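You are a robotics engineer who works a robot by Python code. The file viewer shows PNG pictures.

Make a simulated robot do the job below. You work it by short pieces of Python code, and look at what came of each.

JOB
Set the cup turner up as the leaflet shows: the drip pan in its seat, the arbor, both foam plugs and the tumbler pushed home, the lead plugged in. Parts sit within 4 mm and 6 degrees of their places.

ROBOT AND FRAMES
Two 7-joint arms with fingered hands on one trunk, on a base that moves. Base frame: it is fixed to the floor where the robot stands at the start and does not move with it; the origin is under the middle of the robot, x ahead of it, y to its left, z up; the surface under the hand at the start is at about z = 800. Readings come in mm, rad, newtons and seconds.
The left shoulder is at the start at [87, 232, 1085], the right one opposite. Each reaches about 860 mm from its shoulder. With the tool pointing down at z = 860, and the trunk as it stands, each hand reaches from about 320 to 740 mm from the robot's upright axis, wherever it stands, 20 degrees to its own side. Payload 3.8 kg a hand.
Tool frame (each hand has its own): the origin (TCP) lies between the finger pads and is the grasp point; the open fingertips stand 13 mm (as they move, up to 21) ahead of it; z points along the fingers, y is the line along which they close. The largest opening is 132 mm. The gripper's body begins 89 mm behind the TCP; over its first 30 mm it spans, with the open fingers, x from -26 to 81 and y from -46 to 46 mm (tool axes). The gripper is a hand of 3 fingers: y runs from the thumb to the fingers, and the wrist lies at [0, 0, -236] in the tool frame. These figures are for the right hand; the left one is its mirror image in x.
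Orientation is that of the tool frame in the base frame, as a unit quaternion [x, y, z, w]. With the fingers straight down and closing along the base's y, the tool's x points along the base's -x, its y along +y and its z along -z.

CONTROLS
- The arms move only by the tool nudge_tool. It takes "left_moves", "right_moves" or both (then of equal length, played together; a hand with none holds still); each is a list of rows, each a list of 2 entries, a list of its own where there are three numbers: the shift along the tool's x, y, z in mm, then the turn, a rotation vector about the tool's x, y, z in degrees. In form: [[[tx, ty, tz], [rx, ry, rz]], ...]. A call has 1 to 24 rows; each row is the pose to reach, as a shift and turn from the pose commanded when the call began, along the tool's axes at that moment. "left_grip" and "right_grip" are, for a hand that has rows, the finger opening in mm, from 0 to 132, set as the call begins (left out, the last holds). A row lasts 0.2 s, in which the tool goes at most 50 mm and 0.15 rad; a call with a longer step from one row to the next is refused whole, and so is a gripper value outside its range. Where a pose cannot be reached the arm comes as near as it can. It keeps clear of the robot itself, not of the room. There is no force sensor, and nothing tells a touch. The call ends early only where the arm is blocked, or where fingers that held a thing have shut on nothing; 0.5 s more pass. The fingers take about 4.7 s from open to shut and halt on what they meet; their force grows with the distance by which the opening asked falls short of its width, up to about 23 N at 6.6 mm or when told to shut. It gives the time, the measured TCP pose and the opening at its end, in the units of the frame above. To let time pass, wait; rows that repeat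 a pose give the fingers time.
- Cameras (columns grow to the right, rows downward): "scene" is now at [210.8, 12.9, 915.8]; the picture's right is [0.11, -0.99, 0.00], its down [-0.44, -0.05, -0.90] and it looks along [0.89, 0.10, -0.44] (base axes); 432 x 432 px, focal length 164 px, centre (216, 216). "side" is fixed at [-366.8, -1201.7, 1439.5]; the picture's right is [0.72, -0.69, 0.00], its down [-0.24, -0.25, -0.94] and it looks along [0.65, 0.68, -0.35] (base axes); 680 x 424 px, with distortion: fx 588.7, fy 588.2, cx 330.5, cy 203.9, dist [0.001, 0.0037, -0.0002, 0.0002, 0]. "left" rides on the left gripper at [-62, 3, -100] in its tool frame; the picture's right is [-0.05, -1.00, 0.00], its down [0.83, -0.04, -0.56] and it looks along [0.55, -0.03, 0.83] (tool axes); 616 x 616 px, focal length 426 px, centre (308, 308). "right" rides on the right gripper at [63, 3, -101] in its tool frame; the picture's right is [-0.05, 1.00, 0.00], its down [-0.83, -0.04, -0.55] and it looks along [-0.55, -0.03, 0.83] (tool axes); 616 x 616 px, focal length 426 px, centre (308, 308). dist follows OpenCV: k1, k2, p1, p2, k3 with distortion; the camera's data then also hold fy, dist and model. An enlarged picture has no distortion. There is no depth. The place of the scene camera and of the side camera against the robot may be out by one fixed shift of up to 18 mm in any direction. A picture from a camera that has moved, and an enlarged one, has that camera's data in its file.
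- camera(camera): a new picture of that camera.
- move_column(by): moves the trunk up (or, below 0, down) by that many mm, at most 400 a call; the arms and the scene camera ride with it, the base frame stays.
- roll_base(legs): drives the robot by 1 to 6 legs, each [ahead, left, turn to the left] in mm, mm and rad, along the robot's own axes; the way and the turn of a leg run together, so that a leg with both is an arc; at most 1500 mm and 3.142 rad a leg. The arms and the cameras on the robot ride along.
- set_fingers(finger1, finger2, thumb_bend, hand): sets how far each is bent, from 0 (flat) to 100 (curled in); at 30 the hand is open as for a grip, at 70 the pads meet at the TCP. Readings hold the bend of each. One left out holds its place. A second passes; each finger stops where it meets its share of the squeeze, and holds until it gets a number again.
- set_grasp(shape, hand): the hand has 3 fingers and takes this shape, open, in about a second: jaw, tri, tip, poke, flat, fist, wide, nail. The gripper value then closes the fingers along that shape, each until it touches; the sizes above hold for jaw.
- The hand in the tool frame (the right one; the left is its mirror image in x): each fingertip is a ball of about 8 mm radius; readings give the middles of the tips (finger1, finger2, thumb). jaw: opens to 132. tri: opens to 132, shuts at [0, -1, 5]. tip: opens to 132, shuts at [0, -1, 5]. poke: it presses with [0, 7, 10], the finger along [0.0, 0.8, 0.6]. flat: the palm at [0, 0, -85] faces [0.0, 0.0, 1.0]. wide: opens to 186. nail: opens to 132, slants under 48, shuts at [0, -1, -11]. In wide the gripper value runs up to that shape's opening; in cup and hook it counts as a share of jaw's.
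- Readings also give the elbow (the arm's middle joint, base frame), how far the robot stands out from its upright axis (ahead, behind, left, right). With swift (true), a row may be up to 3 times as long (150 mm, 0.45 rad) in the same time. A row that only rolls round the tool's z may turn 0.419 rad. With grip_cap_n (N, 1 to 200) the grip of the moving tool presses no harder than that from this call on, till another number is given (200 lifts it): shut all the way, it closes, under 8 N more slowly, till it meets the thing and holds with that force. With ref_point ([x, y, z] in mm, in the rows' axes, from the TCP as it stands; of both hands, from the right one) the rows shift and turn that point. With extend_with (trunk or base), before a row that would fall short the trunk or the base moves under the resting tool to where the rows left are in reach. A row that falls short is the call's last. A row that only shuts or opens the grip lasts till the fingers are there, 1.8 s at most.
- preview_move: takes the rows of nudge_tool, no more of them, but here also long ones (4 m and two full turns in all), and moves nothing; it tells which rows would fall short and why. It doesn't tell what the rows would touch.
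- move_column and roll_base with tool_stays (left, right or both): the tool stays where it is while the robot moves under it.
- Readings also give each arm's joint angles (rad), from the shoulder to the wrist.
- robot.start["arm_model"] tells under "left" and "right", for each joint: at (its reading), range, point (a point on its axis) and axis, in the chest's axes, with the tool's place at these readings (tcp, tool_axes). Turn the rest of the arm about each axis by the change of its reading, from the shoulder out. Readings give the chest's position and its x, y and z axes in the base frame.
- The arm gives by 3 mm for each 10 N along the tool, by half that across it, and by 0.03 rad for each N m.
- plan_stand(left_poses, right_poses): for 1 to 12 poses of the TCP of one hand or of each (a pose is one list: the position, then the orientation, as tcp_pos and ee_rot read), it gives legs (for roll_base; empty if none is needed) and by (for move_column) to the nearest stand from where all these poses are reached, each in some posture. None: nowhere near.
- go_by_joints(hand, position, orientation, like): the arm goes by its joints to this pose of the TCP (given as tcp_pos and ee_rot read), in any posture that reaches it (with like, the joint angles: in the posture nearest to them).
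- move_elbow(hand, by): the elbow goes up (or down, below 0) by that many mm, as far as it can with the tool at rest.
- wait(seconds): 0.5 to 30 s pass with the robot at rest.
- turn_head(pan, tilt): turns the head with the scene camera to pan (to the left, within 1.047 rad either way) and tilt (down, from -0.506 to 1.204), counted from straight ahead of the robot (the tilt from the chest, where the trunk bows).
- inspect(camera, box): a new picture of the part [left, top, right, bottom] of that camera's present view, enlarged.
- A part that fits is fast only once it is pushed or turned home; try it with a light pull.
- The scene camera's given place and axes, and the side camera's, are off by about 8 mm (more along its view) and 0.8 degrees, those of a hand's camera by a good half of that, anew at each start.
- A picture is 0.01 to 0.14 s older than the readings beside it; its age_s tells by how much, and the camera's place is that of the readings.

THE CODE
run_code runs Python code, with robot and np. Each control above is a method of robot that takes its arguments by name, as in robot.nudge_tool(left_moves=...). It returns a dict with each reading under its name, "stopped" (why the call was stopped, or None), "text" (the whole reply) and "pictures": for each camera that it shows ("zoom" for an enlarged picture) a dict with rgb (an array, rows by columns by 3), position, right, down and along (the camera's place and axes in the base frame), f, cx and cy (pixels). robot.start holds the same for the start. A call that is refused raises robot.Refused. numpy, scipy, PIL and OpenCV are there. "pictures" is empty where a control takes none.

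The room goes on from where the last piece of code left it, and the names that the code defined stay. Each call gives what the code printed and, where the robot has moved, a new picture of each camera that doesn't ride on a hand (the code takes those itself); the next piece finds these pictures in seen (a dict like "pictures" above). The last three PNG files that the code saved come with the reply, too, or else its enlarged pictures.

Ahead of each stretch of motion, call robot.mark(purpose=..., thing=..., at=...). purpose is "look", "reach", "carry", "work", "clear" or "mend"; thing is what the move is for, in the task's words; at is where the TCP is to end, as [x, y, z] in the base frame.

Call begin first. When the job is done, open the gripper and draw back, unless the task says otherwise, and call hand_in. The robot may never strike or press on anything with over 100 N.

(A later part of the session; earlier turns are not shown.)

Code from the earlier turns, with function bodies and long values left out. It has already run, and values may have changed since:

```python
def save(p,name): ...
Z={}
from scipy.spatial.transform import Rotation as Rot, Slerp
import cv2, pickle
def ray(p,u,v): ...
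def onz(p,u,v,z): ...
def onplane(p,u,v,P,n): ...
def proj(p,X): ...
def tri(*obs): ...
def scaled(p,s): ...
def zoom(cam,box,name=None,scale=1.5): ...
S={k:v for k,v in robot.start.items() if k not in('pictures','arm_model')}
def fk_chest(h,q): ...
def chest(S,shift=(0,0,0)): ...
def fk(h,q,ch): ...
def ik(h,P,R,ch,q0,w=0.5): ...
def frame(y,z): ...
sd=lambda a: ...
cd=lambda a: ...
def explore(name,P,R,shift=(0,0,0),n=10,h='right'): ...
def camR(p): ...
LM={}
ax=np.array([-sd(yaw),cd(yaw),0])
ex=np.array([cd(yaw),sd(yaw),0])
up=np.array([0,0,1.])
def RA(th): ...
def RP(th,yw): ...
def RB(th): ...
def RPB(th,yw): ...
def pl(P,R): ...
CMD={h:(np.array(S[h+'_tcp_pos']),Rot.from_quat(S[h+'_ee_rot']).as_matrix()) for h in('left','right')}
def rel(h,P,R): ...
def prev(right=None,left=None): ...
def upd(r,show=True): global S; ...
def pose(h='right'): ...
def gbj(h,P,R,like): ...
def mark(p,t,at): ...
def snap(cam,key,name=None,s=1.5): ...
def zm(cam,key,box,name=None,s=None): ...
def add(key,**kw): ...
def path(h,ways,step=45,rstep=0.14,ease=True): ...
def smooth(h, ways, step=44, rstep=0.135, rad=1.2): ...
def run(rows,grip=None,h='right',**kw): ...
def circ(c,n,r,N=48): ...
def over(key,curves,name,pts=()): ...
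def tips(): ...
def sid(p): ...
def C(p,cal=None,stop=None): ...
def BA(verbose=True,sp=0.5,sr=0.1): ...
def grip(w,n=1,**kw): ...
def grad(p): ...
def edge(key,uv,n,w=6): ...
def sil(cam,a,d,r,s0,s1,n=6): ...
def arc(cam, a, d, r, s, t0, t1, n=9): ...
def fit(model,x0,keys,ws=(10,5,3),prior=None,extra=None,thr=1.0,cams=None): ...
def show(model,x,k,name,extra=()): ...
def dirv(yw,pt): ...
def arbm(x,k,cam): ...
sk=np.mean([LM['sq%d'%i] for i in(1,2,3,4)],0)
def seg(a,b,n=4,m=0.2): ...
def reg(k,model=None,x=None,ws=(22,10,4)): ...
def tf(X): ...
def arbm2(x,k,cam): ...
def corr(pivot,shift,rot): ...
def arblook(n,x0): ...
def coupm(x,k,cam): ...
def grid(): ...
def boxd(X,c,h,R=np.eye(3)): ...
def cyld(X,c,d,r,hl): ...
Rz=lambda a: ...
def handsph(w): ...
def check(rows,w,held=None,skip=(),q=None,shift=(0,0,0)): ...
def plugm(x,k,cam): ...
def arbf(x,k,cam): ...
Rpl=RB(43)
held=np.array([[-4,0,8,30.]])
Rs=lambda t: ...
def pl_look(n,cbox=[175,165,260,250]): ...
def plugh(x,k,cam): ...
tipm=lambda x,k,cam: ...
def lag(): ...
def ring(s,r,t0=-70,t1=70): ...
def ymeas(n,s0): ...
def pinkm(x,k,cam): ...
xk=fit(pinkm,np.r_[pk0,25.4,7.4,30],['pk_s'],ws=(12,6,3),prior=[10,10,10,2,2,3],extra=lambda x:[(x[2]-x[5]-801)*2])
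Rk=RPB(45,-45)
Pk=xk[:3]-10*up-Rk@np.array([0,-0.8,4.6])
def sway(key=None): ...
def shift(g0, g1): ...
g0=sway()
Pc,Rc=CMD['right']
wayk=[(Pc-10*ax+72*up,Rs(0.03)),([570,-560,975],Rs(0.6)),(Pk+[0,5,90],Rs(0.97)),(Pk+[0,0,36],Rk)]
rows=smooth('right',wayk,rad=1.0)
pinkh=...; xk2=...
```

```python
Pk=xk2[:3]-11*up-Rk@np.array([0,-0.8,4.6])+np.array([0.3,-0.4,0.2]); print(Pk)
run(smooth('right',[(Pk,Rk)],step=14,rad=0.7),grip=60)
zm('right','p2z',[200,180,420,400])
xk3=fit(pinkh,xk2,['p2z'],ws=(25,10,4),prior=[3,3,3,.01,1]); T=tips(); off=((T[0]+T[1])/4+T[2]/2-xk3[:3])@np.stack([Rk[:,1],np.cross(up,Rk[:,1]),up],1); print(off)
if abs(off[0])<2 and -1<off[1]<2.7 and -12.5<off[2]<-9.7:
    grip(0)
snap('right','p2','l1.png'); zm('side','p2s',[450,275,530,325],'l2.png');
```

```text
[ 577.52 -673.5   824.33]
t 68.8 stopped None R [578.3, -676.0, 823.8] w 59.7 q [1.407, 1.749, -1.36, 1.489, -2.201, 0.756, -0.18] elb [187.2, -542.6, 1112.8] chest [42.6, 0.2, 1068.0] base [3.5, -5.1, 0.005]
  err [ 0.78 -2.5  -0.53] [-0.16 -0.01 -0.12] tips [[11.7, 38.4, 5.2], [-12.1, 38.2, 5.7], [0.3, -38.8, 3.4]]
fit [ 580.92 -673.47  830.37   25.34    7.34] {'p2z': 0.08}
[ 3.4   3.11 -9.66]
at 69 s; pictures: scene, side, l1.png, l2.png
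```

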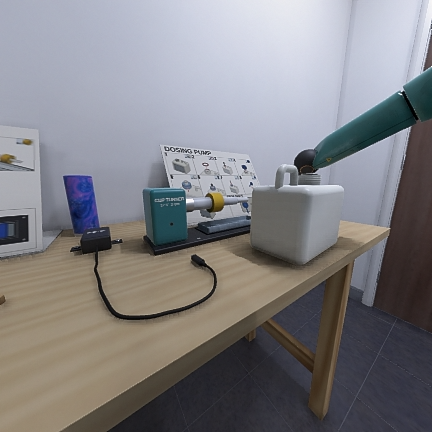

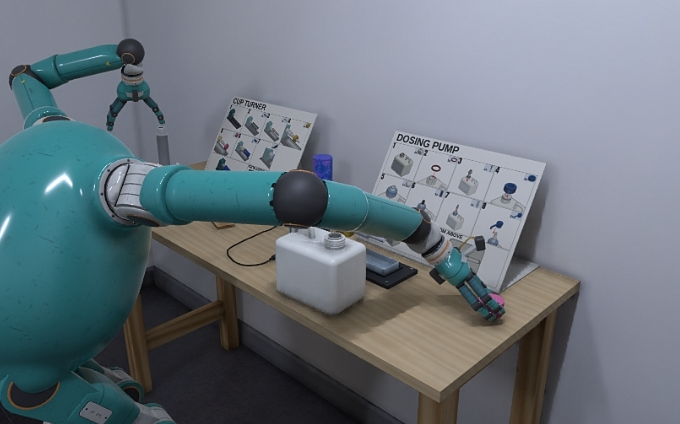

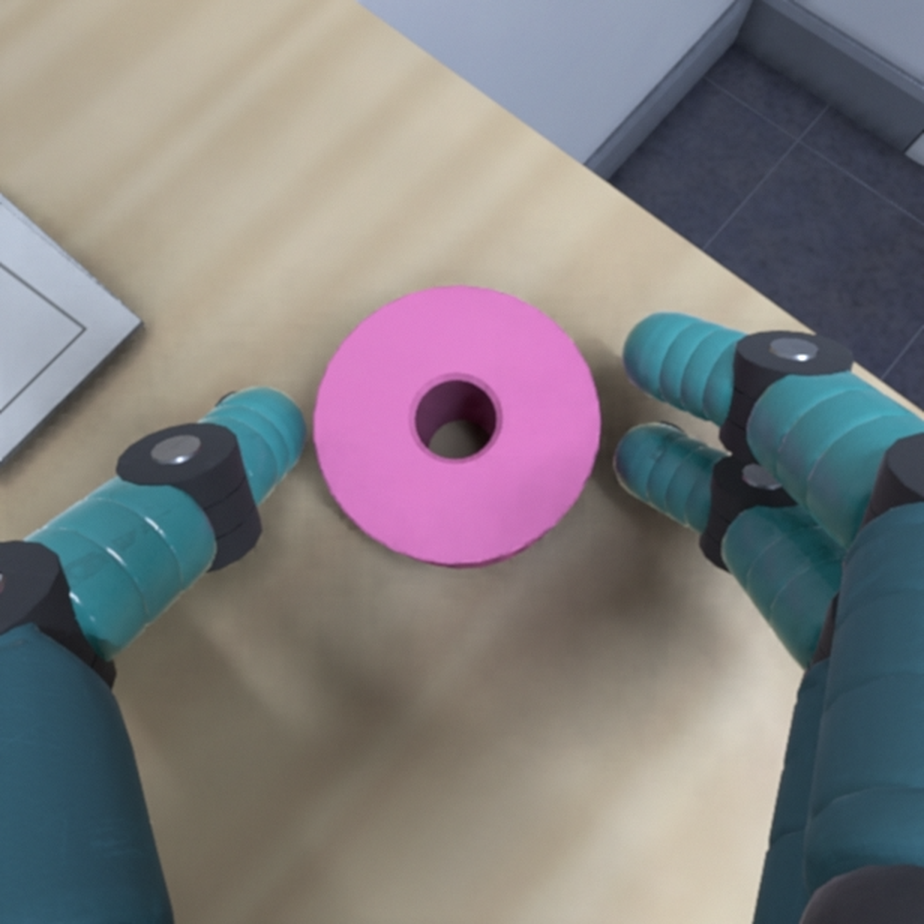

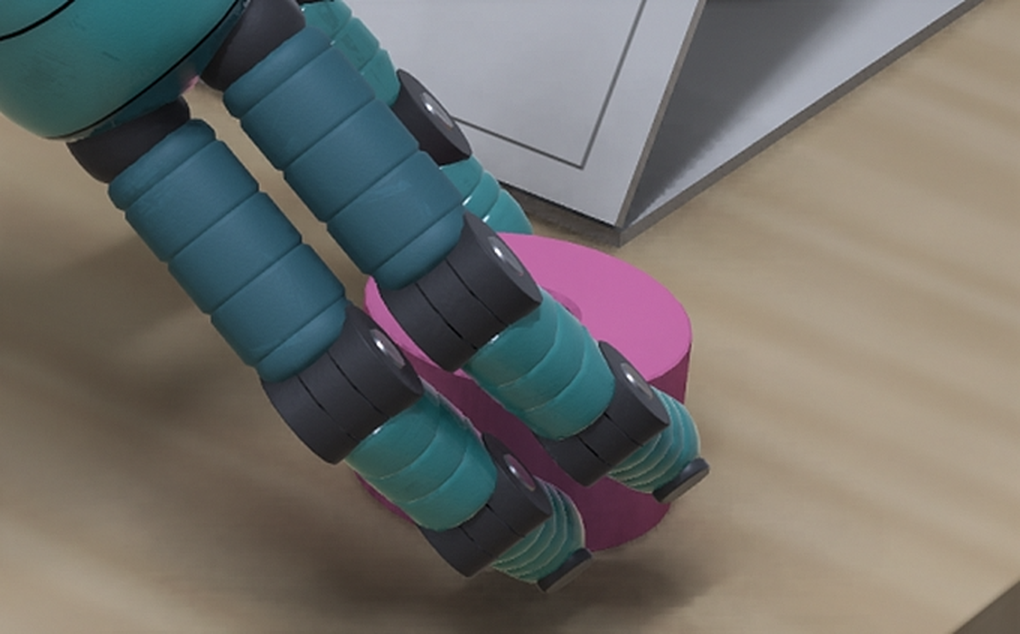

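```python
e=np.cross(up,Rk[:,1]); Pk2=Pk-1.8*e-1.5*Rk[:,1]-0.9*up
run([(Pk2,Rk)]*5,grip=0)
snap('right','p3','l1.png')
Ppre=sk-220*ax+2.4*up-1.0*ex
sl=Slerp([0,1],Rot.from_matrix([Rk,Rpl]))
way=[(Pk2+[0,5,70],Rs(0.1)),([556,-540,905],Rs(0.6)),(Ppre-22*ax+4*up,Rs(0.95)),(Ppre,Rpl)]
rows=smooth('right',way,rad=0.9,step=40,rstep=0.13); print(len(rows)); check(rows[1:],44,held); prev(rows)
```

```text
t 70.2 stopped None R [576.4, -671.6, 824.5] w 42.8 q [1.407, 1.751, -1.358, 1.501, -2.208, 0.763, -0.169] elb [186.9, -541.6, 1110.0] chest [42.6, 0.2, 1068.0] base [3.5, -5.1, 0.005]
  err [-0.9  -0.43  1.07] [-0.16 -0.01 -0.12] tips [[11.8, 29.9, 4.7], [-11.9, 29.6, 4.9], [0.1, -29.9, 4.2]]
16
{'table': (24, 0, 19), 'arbor': (-5, 14, 19), 'pan': (25, 14, 19), 'base': (42, 14, 19), 'jug': (33, 14, 6)} q [ 1.53  1.38 -1.05  0.69 -0.73  1.79 -0.28]
every row is in reach
right fingertips at the last pose, as now bent (base frame): [[521.0, -450.0, 876.0], [520.0, -434.0, 893.0], [581.0, -441.0, 885.0]]
at 70 s; pictures: scene, side, l1.png
```

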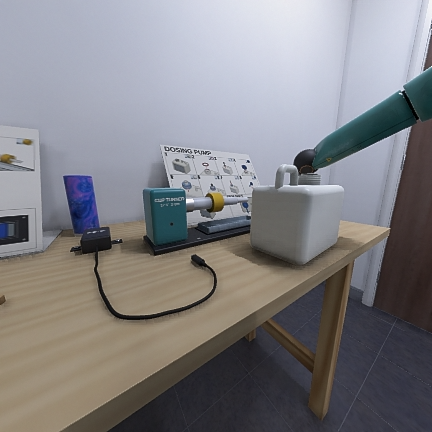

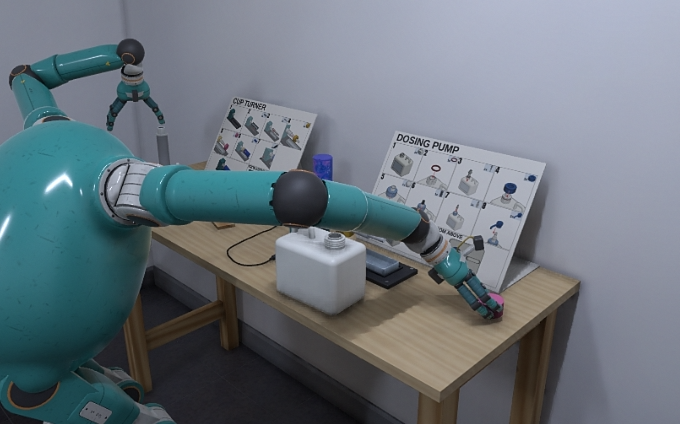

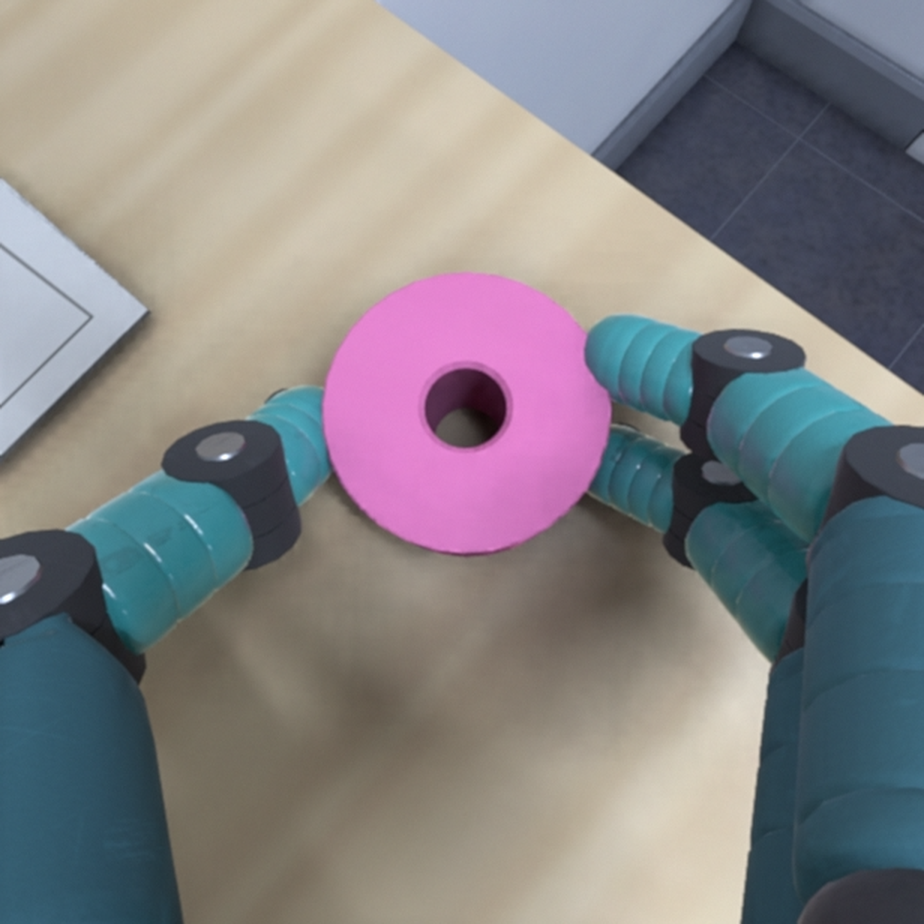

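```python
Ppre=sk-217*ax+2.6*up-0.8*ex
way=[(Pk2+[0,5,70],Rs(0.1)),([556,-540,905],Rs(0.6)),(Ppre-22*ax+4*up,Rs(0.95)),(Ppre,Rpl)]
rows=smooth('right',way,rad=0.9,step=40,rstep=0.13)
mark('carry','pink foam plug',Ppre)
run(rows)
PH=7.3
def pmeas(n,s):
    pl_look(n); zm('right',n+'zz',[255,225,365,335],'l1.png'); zm('scene',n+'cz',[226,183,260,217])
    x=fit(plugh,np.r_[sk+s*ax,1.55,0],[n+'z'],ws=(30,14,6,3),prior=[3,3,3,3,3])
    print('rear',tf(x[:3]),'front',tf(x[:3]+30*dirv(*x[3:])))
    return x
xp=pmeas('p4',-225)
xt=fit(tipm,sk-185*ax-0.8*up,['p4z'],ws=(8,4,3),prior=[3,.1,3]); print('tip',tf(xt))
reg('p4c',ws=(10,4))
show(plugh,xp,'p4zz','l1.png',tipm(xt,0,C('p4z')['position']))
over('p4cz',[circ(sk-183*ax,ax,7.05),circ(xp[:3]+30*dirv(*xp[3:]),dirv(*xp[3:]),25.3),circ(xp[:3]+29*dirv(*xp[3:]),dirv(*xp[3:]),7.35)],'l2.png')
p=C('p4'); print(proj(p,LM['screw2']),proj(p,LM['screw3'])); save(Z['p4'],'l3.png')
```

```text
t 73.9 stopped None R [551.3, -441.2, 887.5] w 42.8 q [1.511, 1.377, -1.012, 0.709, -0.756, 1.785, -0.262] elb [280.5, -498.1, 1061.0] chest [42.5, 0.2, 1068.0] base [3.5, -5.1, 0.005]
  err [ 0.46  0.57 -0.6 ] [-0.25  0.15 -0.07] tips [[11.8, 29.9, 4.7], [-11.9, 29.6, 4.9], [0.1, -29.9, 4.2]]
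fit [ 552.73 -454.32  884.8     3.22    4.86] {'p4z': 0.18}
rear [   0.75 -229.6    -0.7 ] front [  -0.12 -199.72    1.84]
fit [ 551.59 -409.76  883.97] {'p4z': 0.15}
tip [   0.82 -185.02   -1.53]
fit [0.61 0.33 0.03] {'p4c': 0.06}
[704.18   6.61] [205.62  40.38]
at 74 s; pictures: scene, side, l1.png, l2.png, l3.png
```

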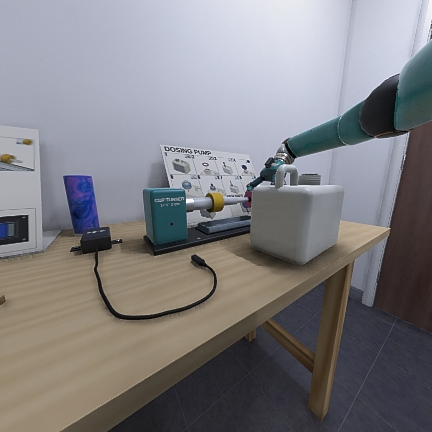

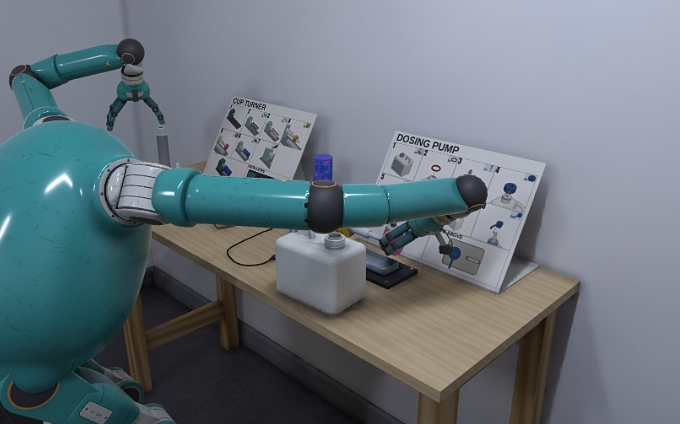

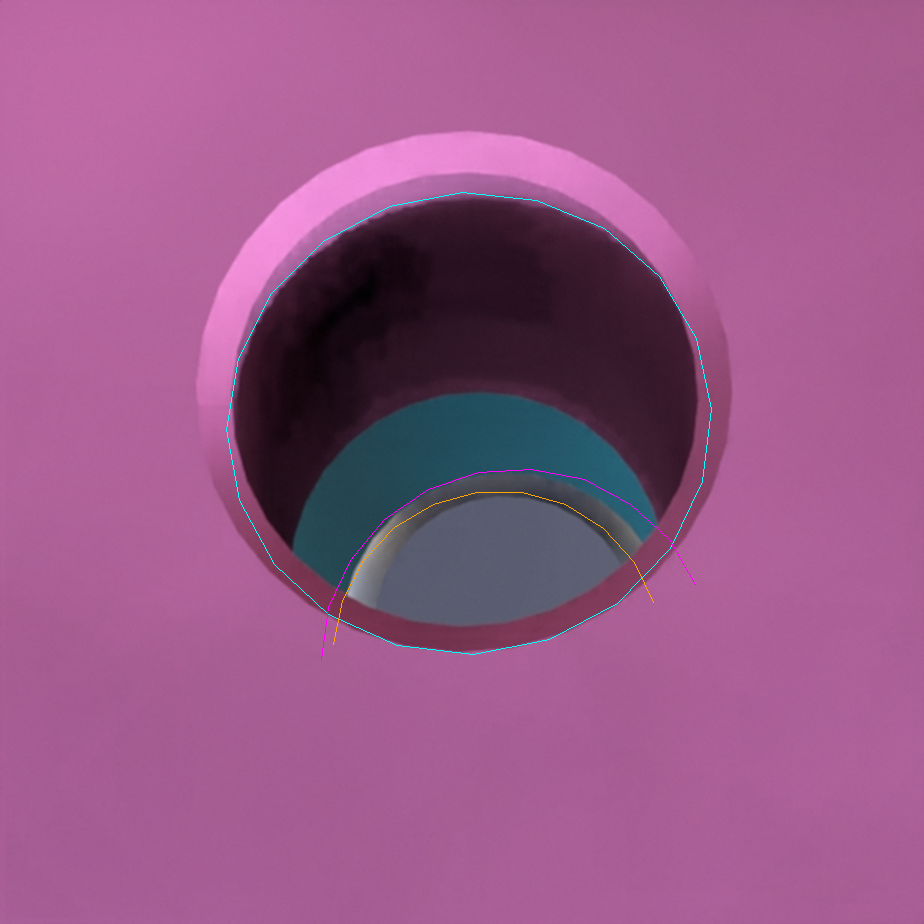

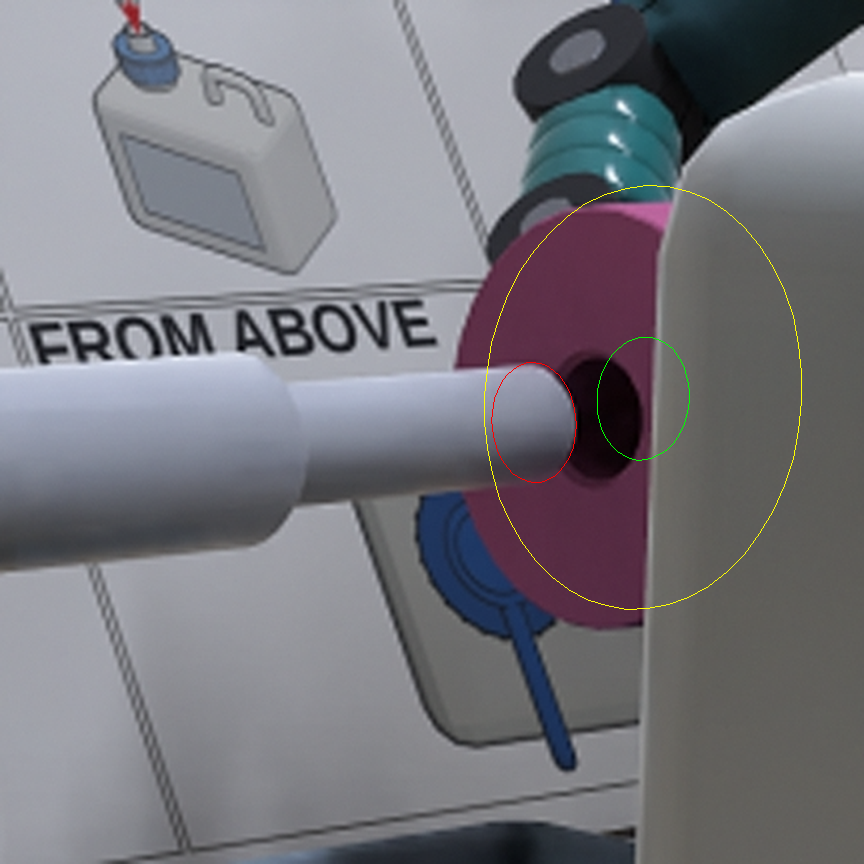

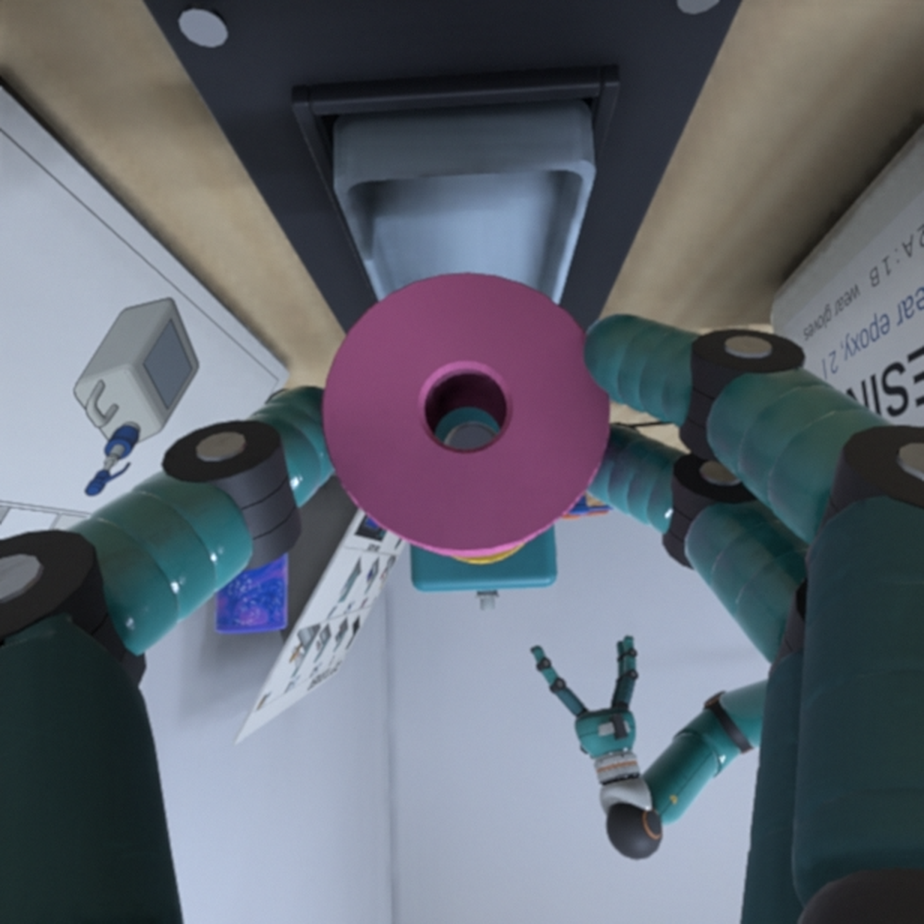

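```python
p=C('p4zz'); a=onplane(p,465,400,sk-224.5*ax,ax); b=onplane(p,477,577,sk-196.5*ax,ax); d=(b-a)/np.linalg.norm(b-a); print(tf(a),tf(b))
x0=np.r_[a-d,np.degrees(np.arctan2(-d[0],d[1])),np.degrees(np.arcsin(d[2]))]
xp=fit(plugh,x0,['p4z','p4zz'],ws=(5,3,3),prior=[3,3,3,3,3]); print('rear',tf(xp[:3]),'front',tf(xp[:3]+30*dirv(*xp[3:])))
tipm2=lambda x,k,cam:arc(cam,x,ax,7.05,2,128,232,11)
t0=onplane(p,498,470,sk-183*ax,ax)+7.05*up-2*ax
xt=fit(tipm2,t0,['p4zz'],ws=(8,4,3),prior=[3,.1,3]); print('tip',tf(xt))
show(plugh,xp,'p4zz','l1.png',tipm2(xt,0,p['position']))
fm=lambda x,k,cam:arc(cam,x,ax,25.3,0,-160,-95,8)+arc(cam,x,ax,25.3,0,95,160,8)+arc(cam,x,ax,7.35,-1,-70,70,7)
xs=fit(fm,sk-195*ax,['p4cz'],ws=(14,6,3),prior=[.01,3,3]); print('scene front',tf(xs)); show(fm,xs,'p4cz','l2.png')
```

```text
[   0.89 -224.5    -2.28] [   1.31 -196.5    -2.15]
fit [ 552.74 -449.43  882.95    0.69    0.21] {'p4z': 0.04, 'p4zz': 0.03}
rear [   0.9  -224.71   -2.55] front [   1.35 -194.72   -2.44]
fit [ 551.2  -409.75  883.15] {'p4zz': 0.02}
tip [   0.43 -185.     -2.35]
fit [ 551.04 -418.14  885.14] {'p4cz': 0.13}
scene front [   0.04 -193.38   -0.36]
at 74 s; pictures: l1.png, l2.png
```

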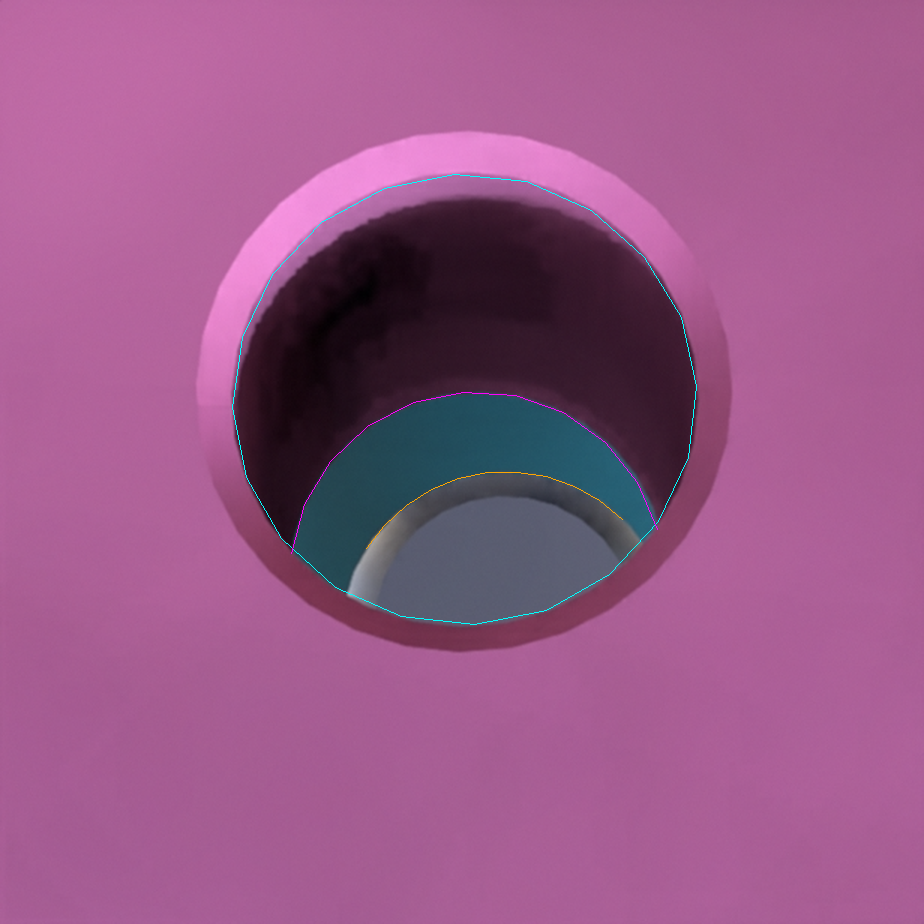

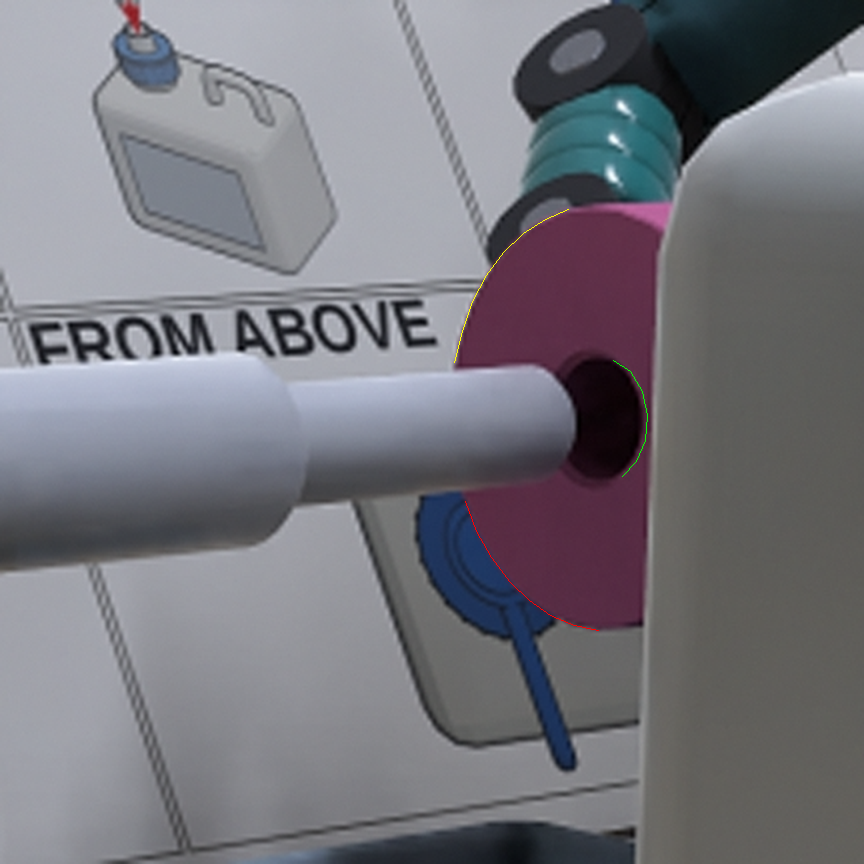

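```python
fr=xp[:3]+30*dirv(*xp[3:])
mark('work','pink foam plug',sk-164*ax+2*up)
run([corr(fr,[-0.85,s,0.15],[0,0,0.7]) for s in(3,7,11,16,22)]); print(lag())
if lag()[1]>-2.5:
    run([corr(sk,[0,s,0],[0,0,0]) for s in(6,13,19,24)]); print(lag())
def pmeas(n,s):
    pl_look(n); zm('scene',n+'cz',[220,180,260,220],'l3.png'); reg(n+'c',ws=(12,4))
    m=lambda x,k,cam: arc(cam,sk,ax,25.3,x[0],100,140,6)+arc(cam,sk,ax,25.3,x[0],-140,-100,6)
    return fit(m,[s],[n+'cz'],ws=(20,8,3))
pmeas('p5',-148);
```

```text
t 75.3 stopped None R [550.2, -419.8, 887.3] w 43.3 q [1.503, 1.424, -1.058, 0.857, -0.696, 1.698, -0.213] elb [273.0, -502.5, 1063.2] chest [41.9, 0.3, 1068.3] base [3.5, -5.1, 0.005]
  err [ 0.53  0.02 -0.95] [-0.25  0.1  -0.26] tips [[11.8, 29.9, 4.7], [-11.9, 29.6, 4.9], [0.1, -29.9, 4.2]]
[ 0.53  0.   -0.95]
t 76.3 stopped None R [550.2, -394.8, 888.1] w 43.3 q [1.482, 1.454, -1.044, 0.99, -0.682, 1.618, -0.148] elb [265.3, -508.6, 1069.9] chest [41.7, 0.4, 1068.3] base [3.5, -5.1, 0.005]
  err [ 1.18  1.03 -0.15] [-0.25  0.1  -0.26] tips [[11.8, 29.9, 4.7], [-11.9, 29.6, 4.9], [0.1, -29.9, 4.2]]
[ 1.21  0.99 -0.15]
fit [0.49 0.47 0.03] {'p5c': 0.12}
fit [-148.2] {'p5cz': 0.27}
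at 76 s; pictures: scene, side, l1.png, l2.png, l3.png
```

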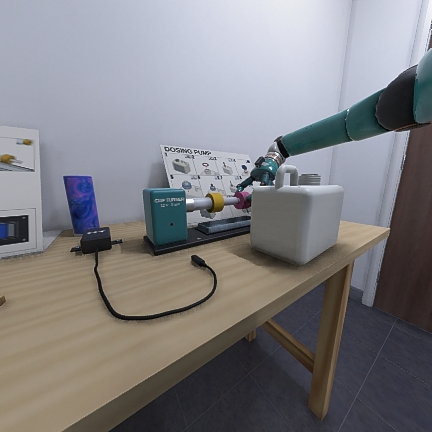

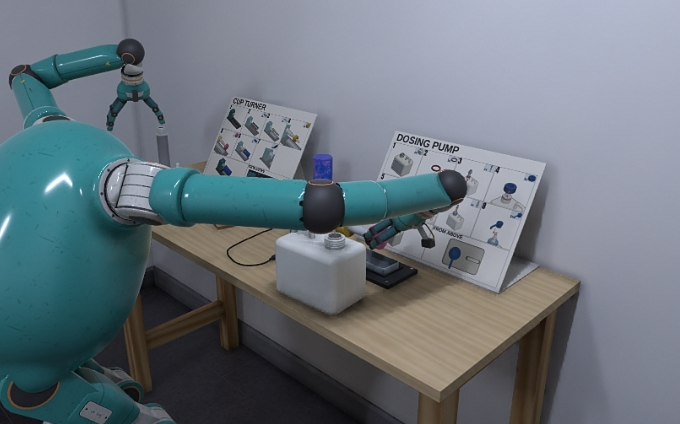

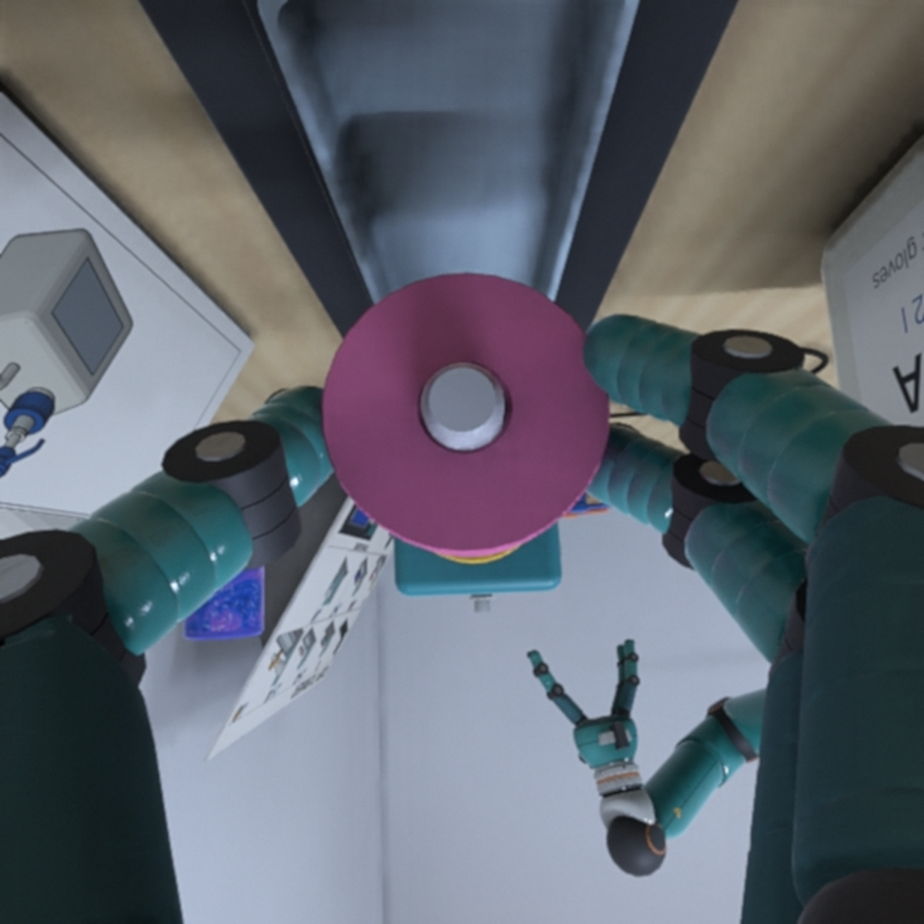

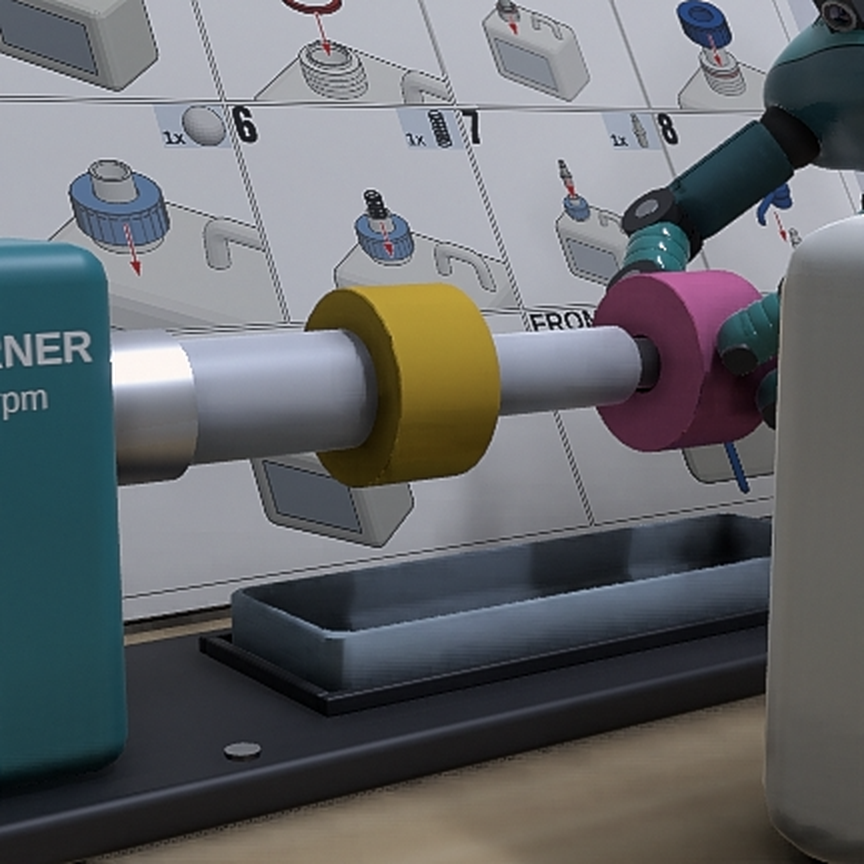

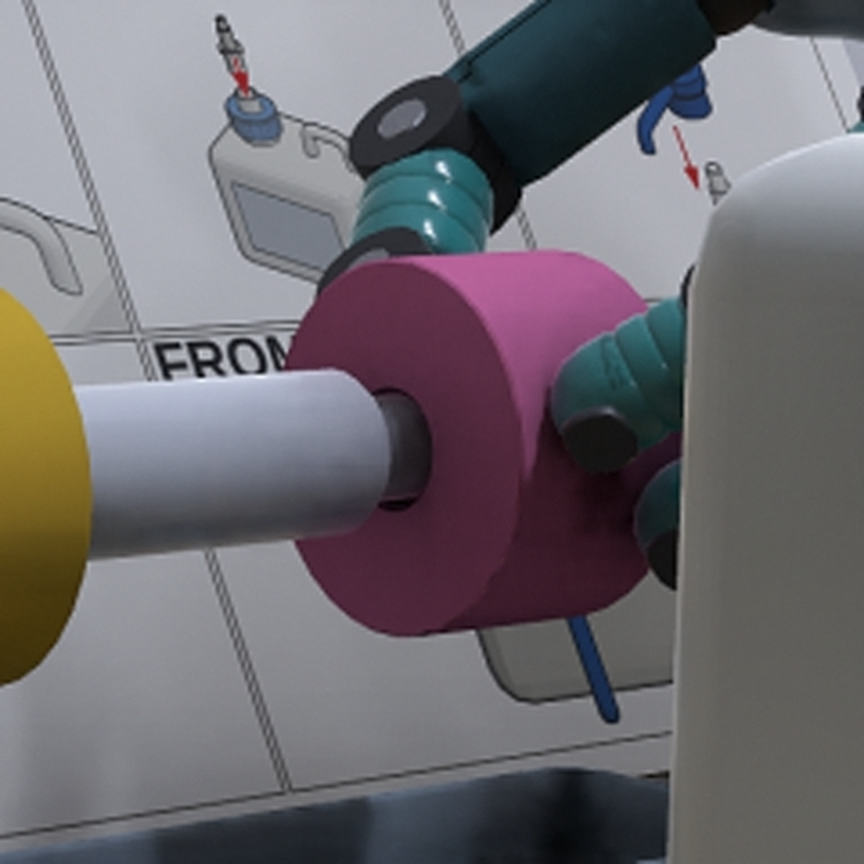

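```python
run([corr(sk,[0.2,s,0.1],[0,0,0]) for s in(3,6,8.5,10.5,12.3)]); print(lag())
pmeas('p6',-141);
```

```text
t 77.5 stopped None R [548.9, -388.5, 887.8] w 43.1 q [1.477, 1.463, -1.04, 1.033, -0.682, 1.59, -0.122] elb [260.4, -509.1, 1071.1] chest [42.4, 0.6, 1069.3] base [3.5, -5.2, 0.005]
  err [ 0.02 -4.97 -0.55] [-0.4   0.1  -0.26] tips [[11.7, 29.3, 5.6], [-11.9, 29.6, 4.9], [0.1, -29.9, 4.2]]
[-0.12 -4.97 -0.55]
fit [0.62 0.42 0.03] {'p6c': 0.08}
fit [-140.08] {'p6cz': 0.08}
at 78 s; pictures: scene, side, l1.png, l2.png, l3.png
```

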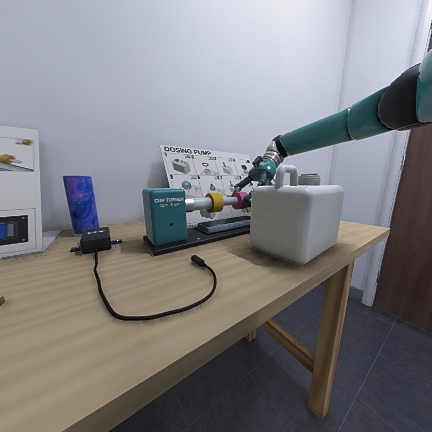

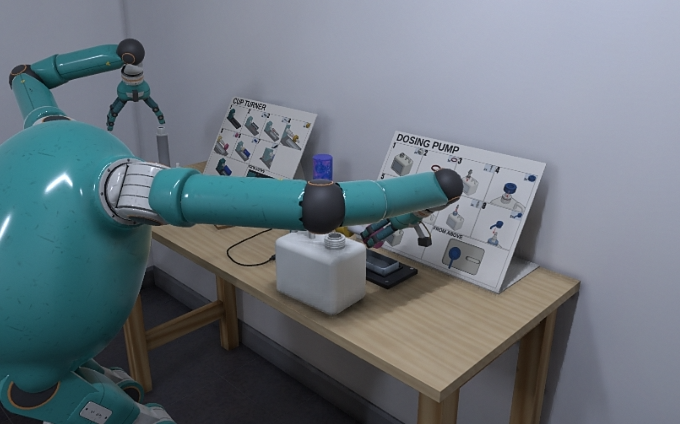

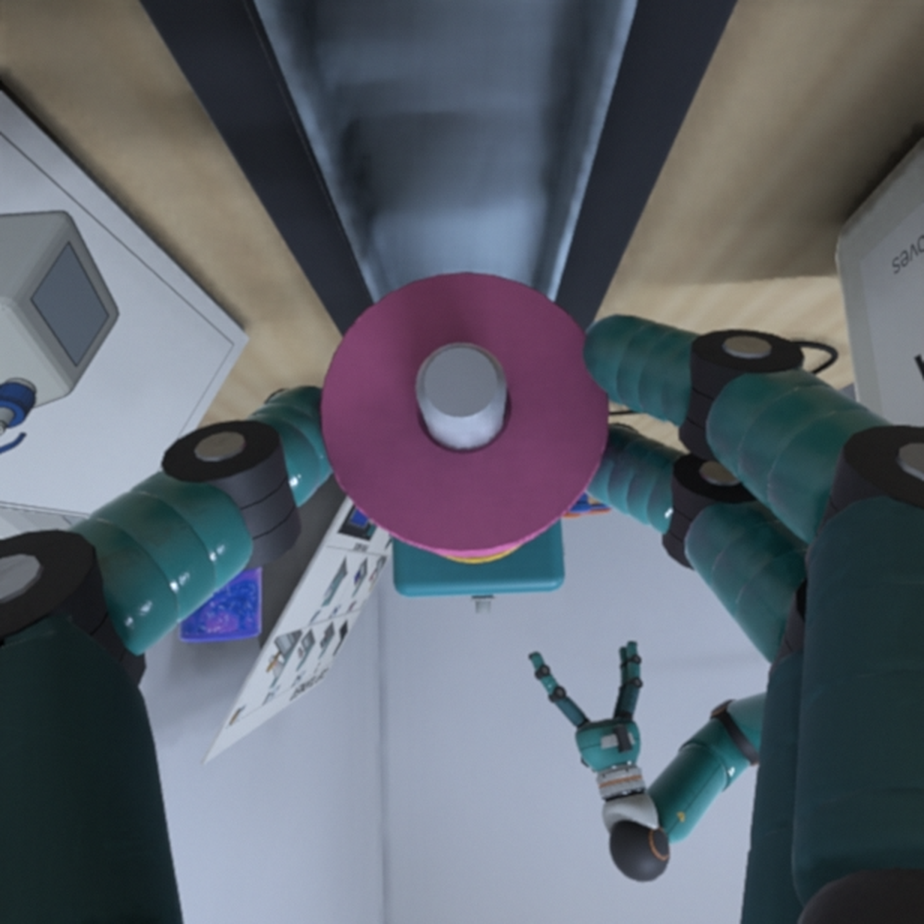

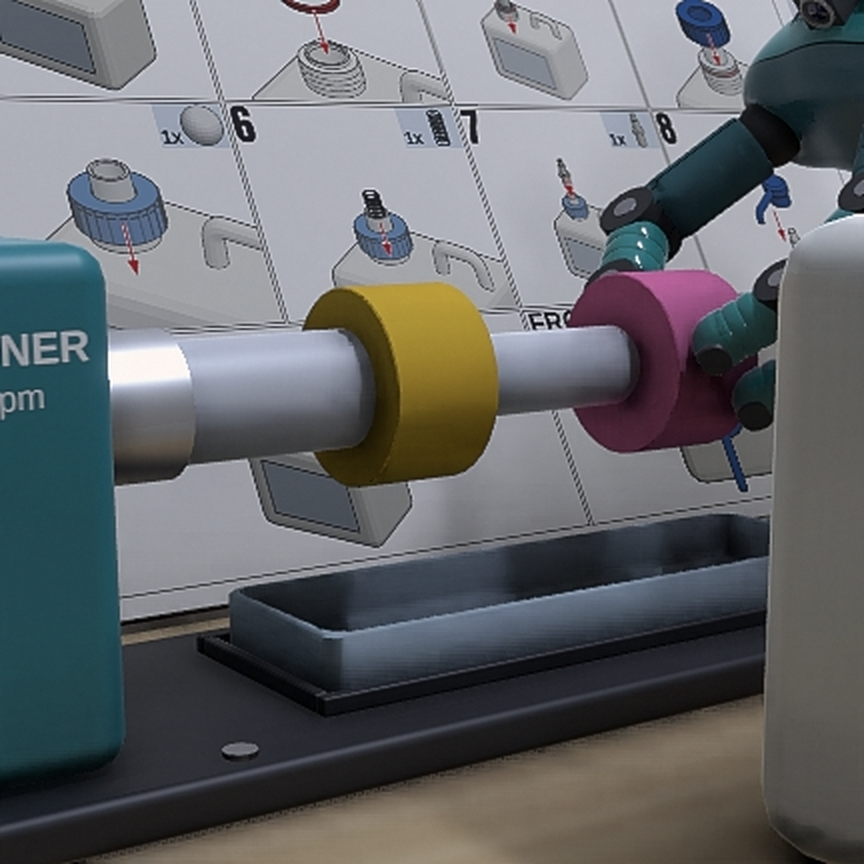

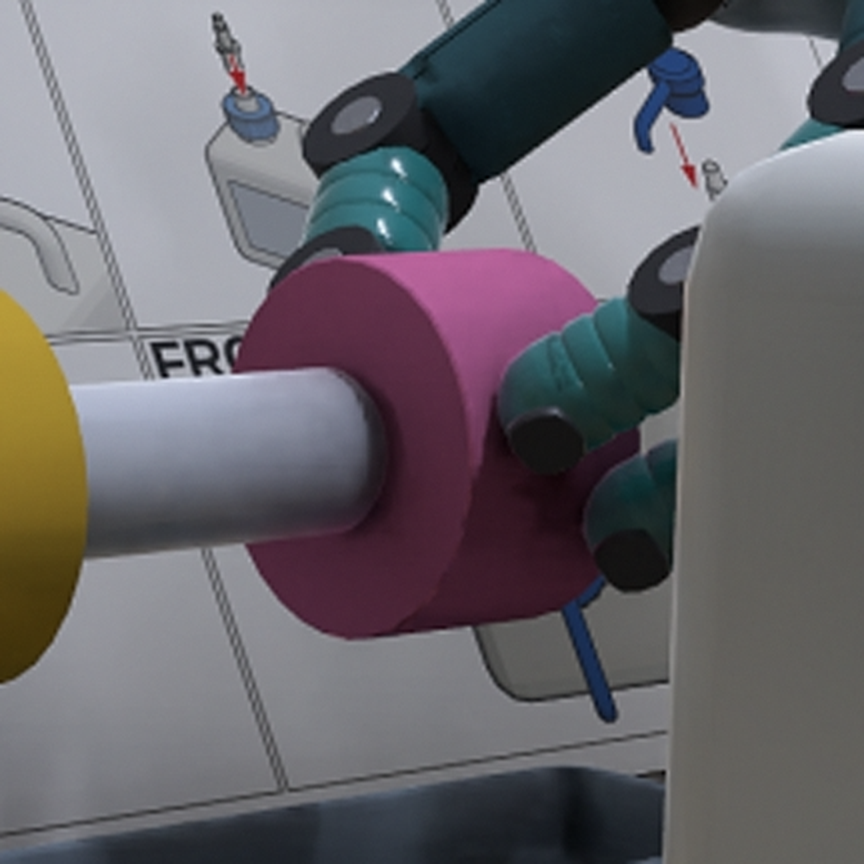

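```python
run([corr(sk,[-0.1,s,0],[0,0,0]) for s in(-3.5,-6.3)]); print(lag())
pmeas('p7',-141)
def tumm(x,k,cam):
    c=np.array([x[0],x[1],x[2]]); r,h=x[3:5]
    o=sil(cam,c,up,r,50,h-12)
    if k=='r_tum': o+=arc(cam,c,up,r,0,-70,70)+arc(cam,c,up,r-1.5,h,120,240)
    if k=='c_tum': o+=arc(cam,c,up,r-1.5,h,-60,60)
    return o
xu=fit(tumm,[739.7,2.4,801.3,29,156],['r_tum','c_tum'],ws=(12,6,3),prior=[3,3,1,2,3])
show(tumm,xu,'r_tum','l1.png')
```

```text
t 78.2 stopped None R [549.3, -389.0, 887.9] w 43.1 q [1.478, 1.456, -1.038, 1.016, -0.681, 1.602, -0.133] elb [262.8, -508.9, 1072.9] chest [42.4, 0.1, 1068.7] base [3.5, -5.0, 0.005]
  err [ 0.35  0.83 -0.45] [-0.15  0.15 -0.15] tips [[11.7, 29.3, 5.6], [-11.9, 29.6, 4.9], [0.1, -29.9, 4.2]]
[ 0.37  0.82 -0.45]
fit [0.41 0.42 0.03] {'p7c': 0.08}
fit [-140.25] {'p7cz': 0.05}
fit [742.53   3.68 800.54  28.96 155.8 ] {'r_tum': 0.14, 'c_tum': 0.06}
at 78 s; pictures: scene, side, l2.png, l3.png, l1.png
```

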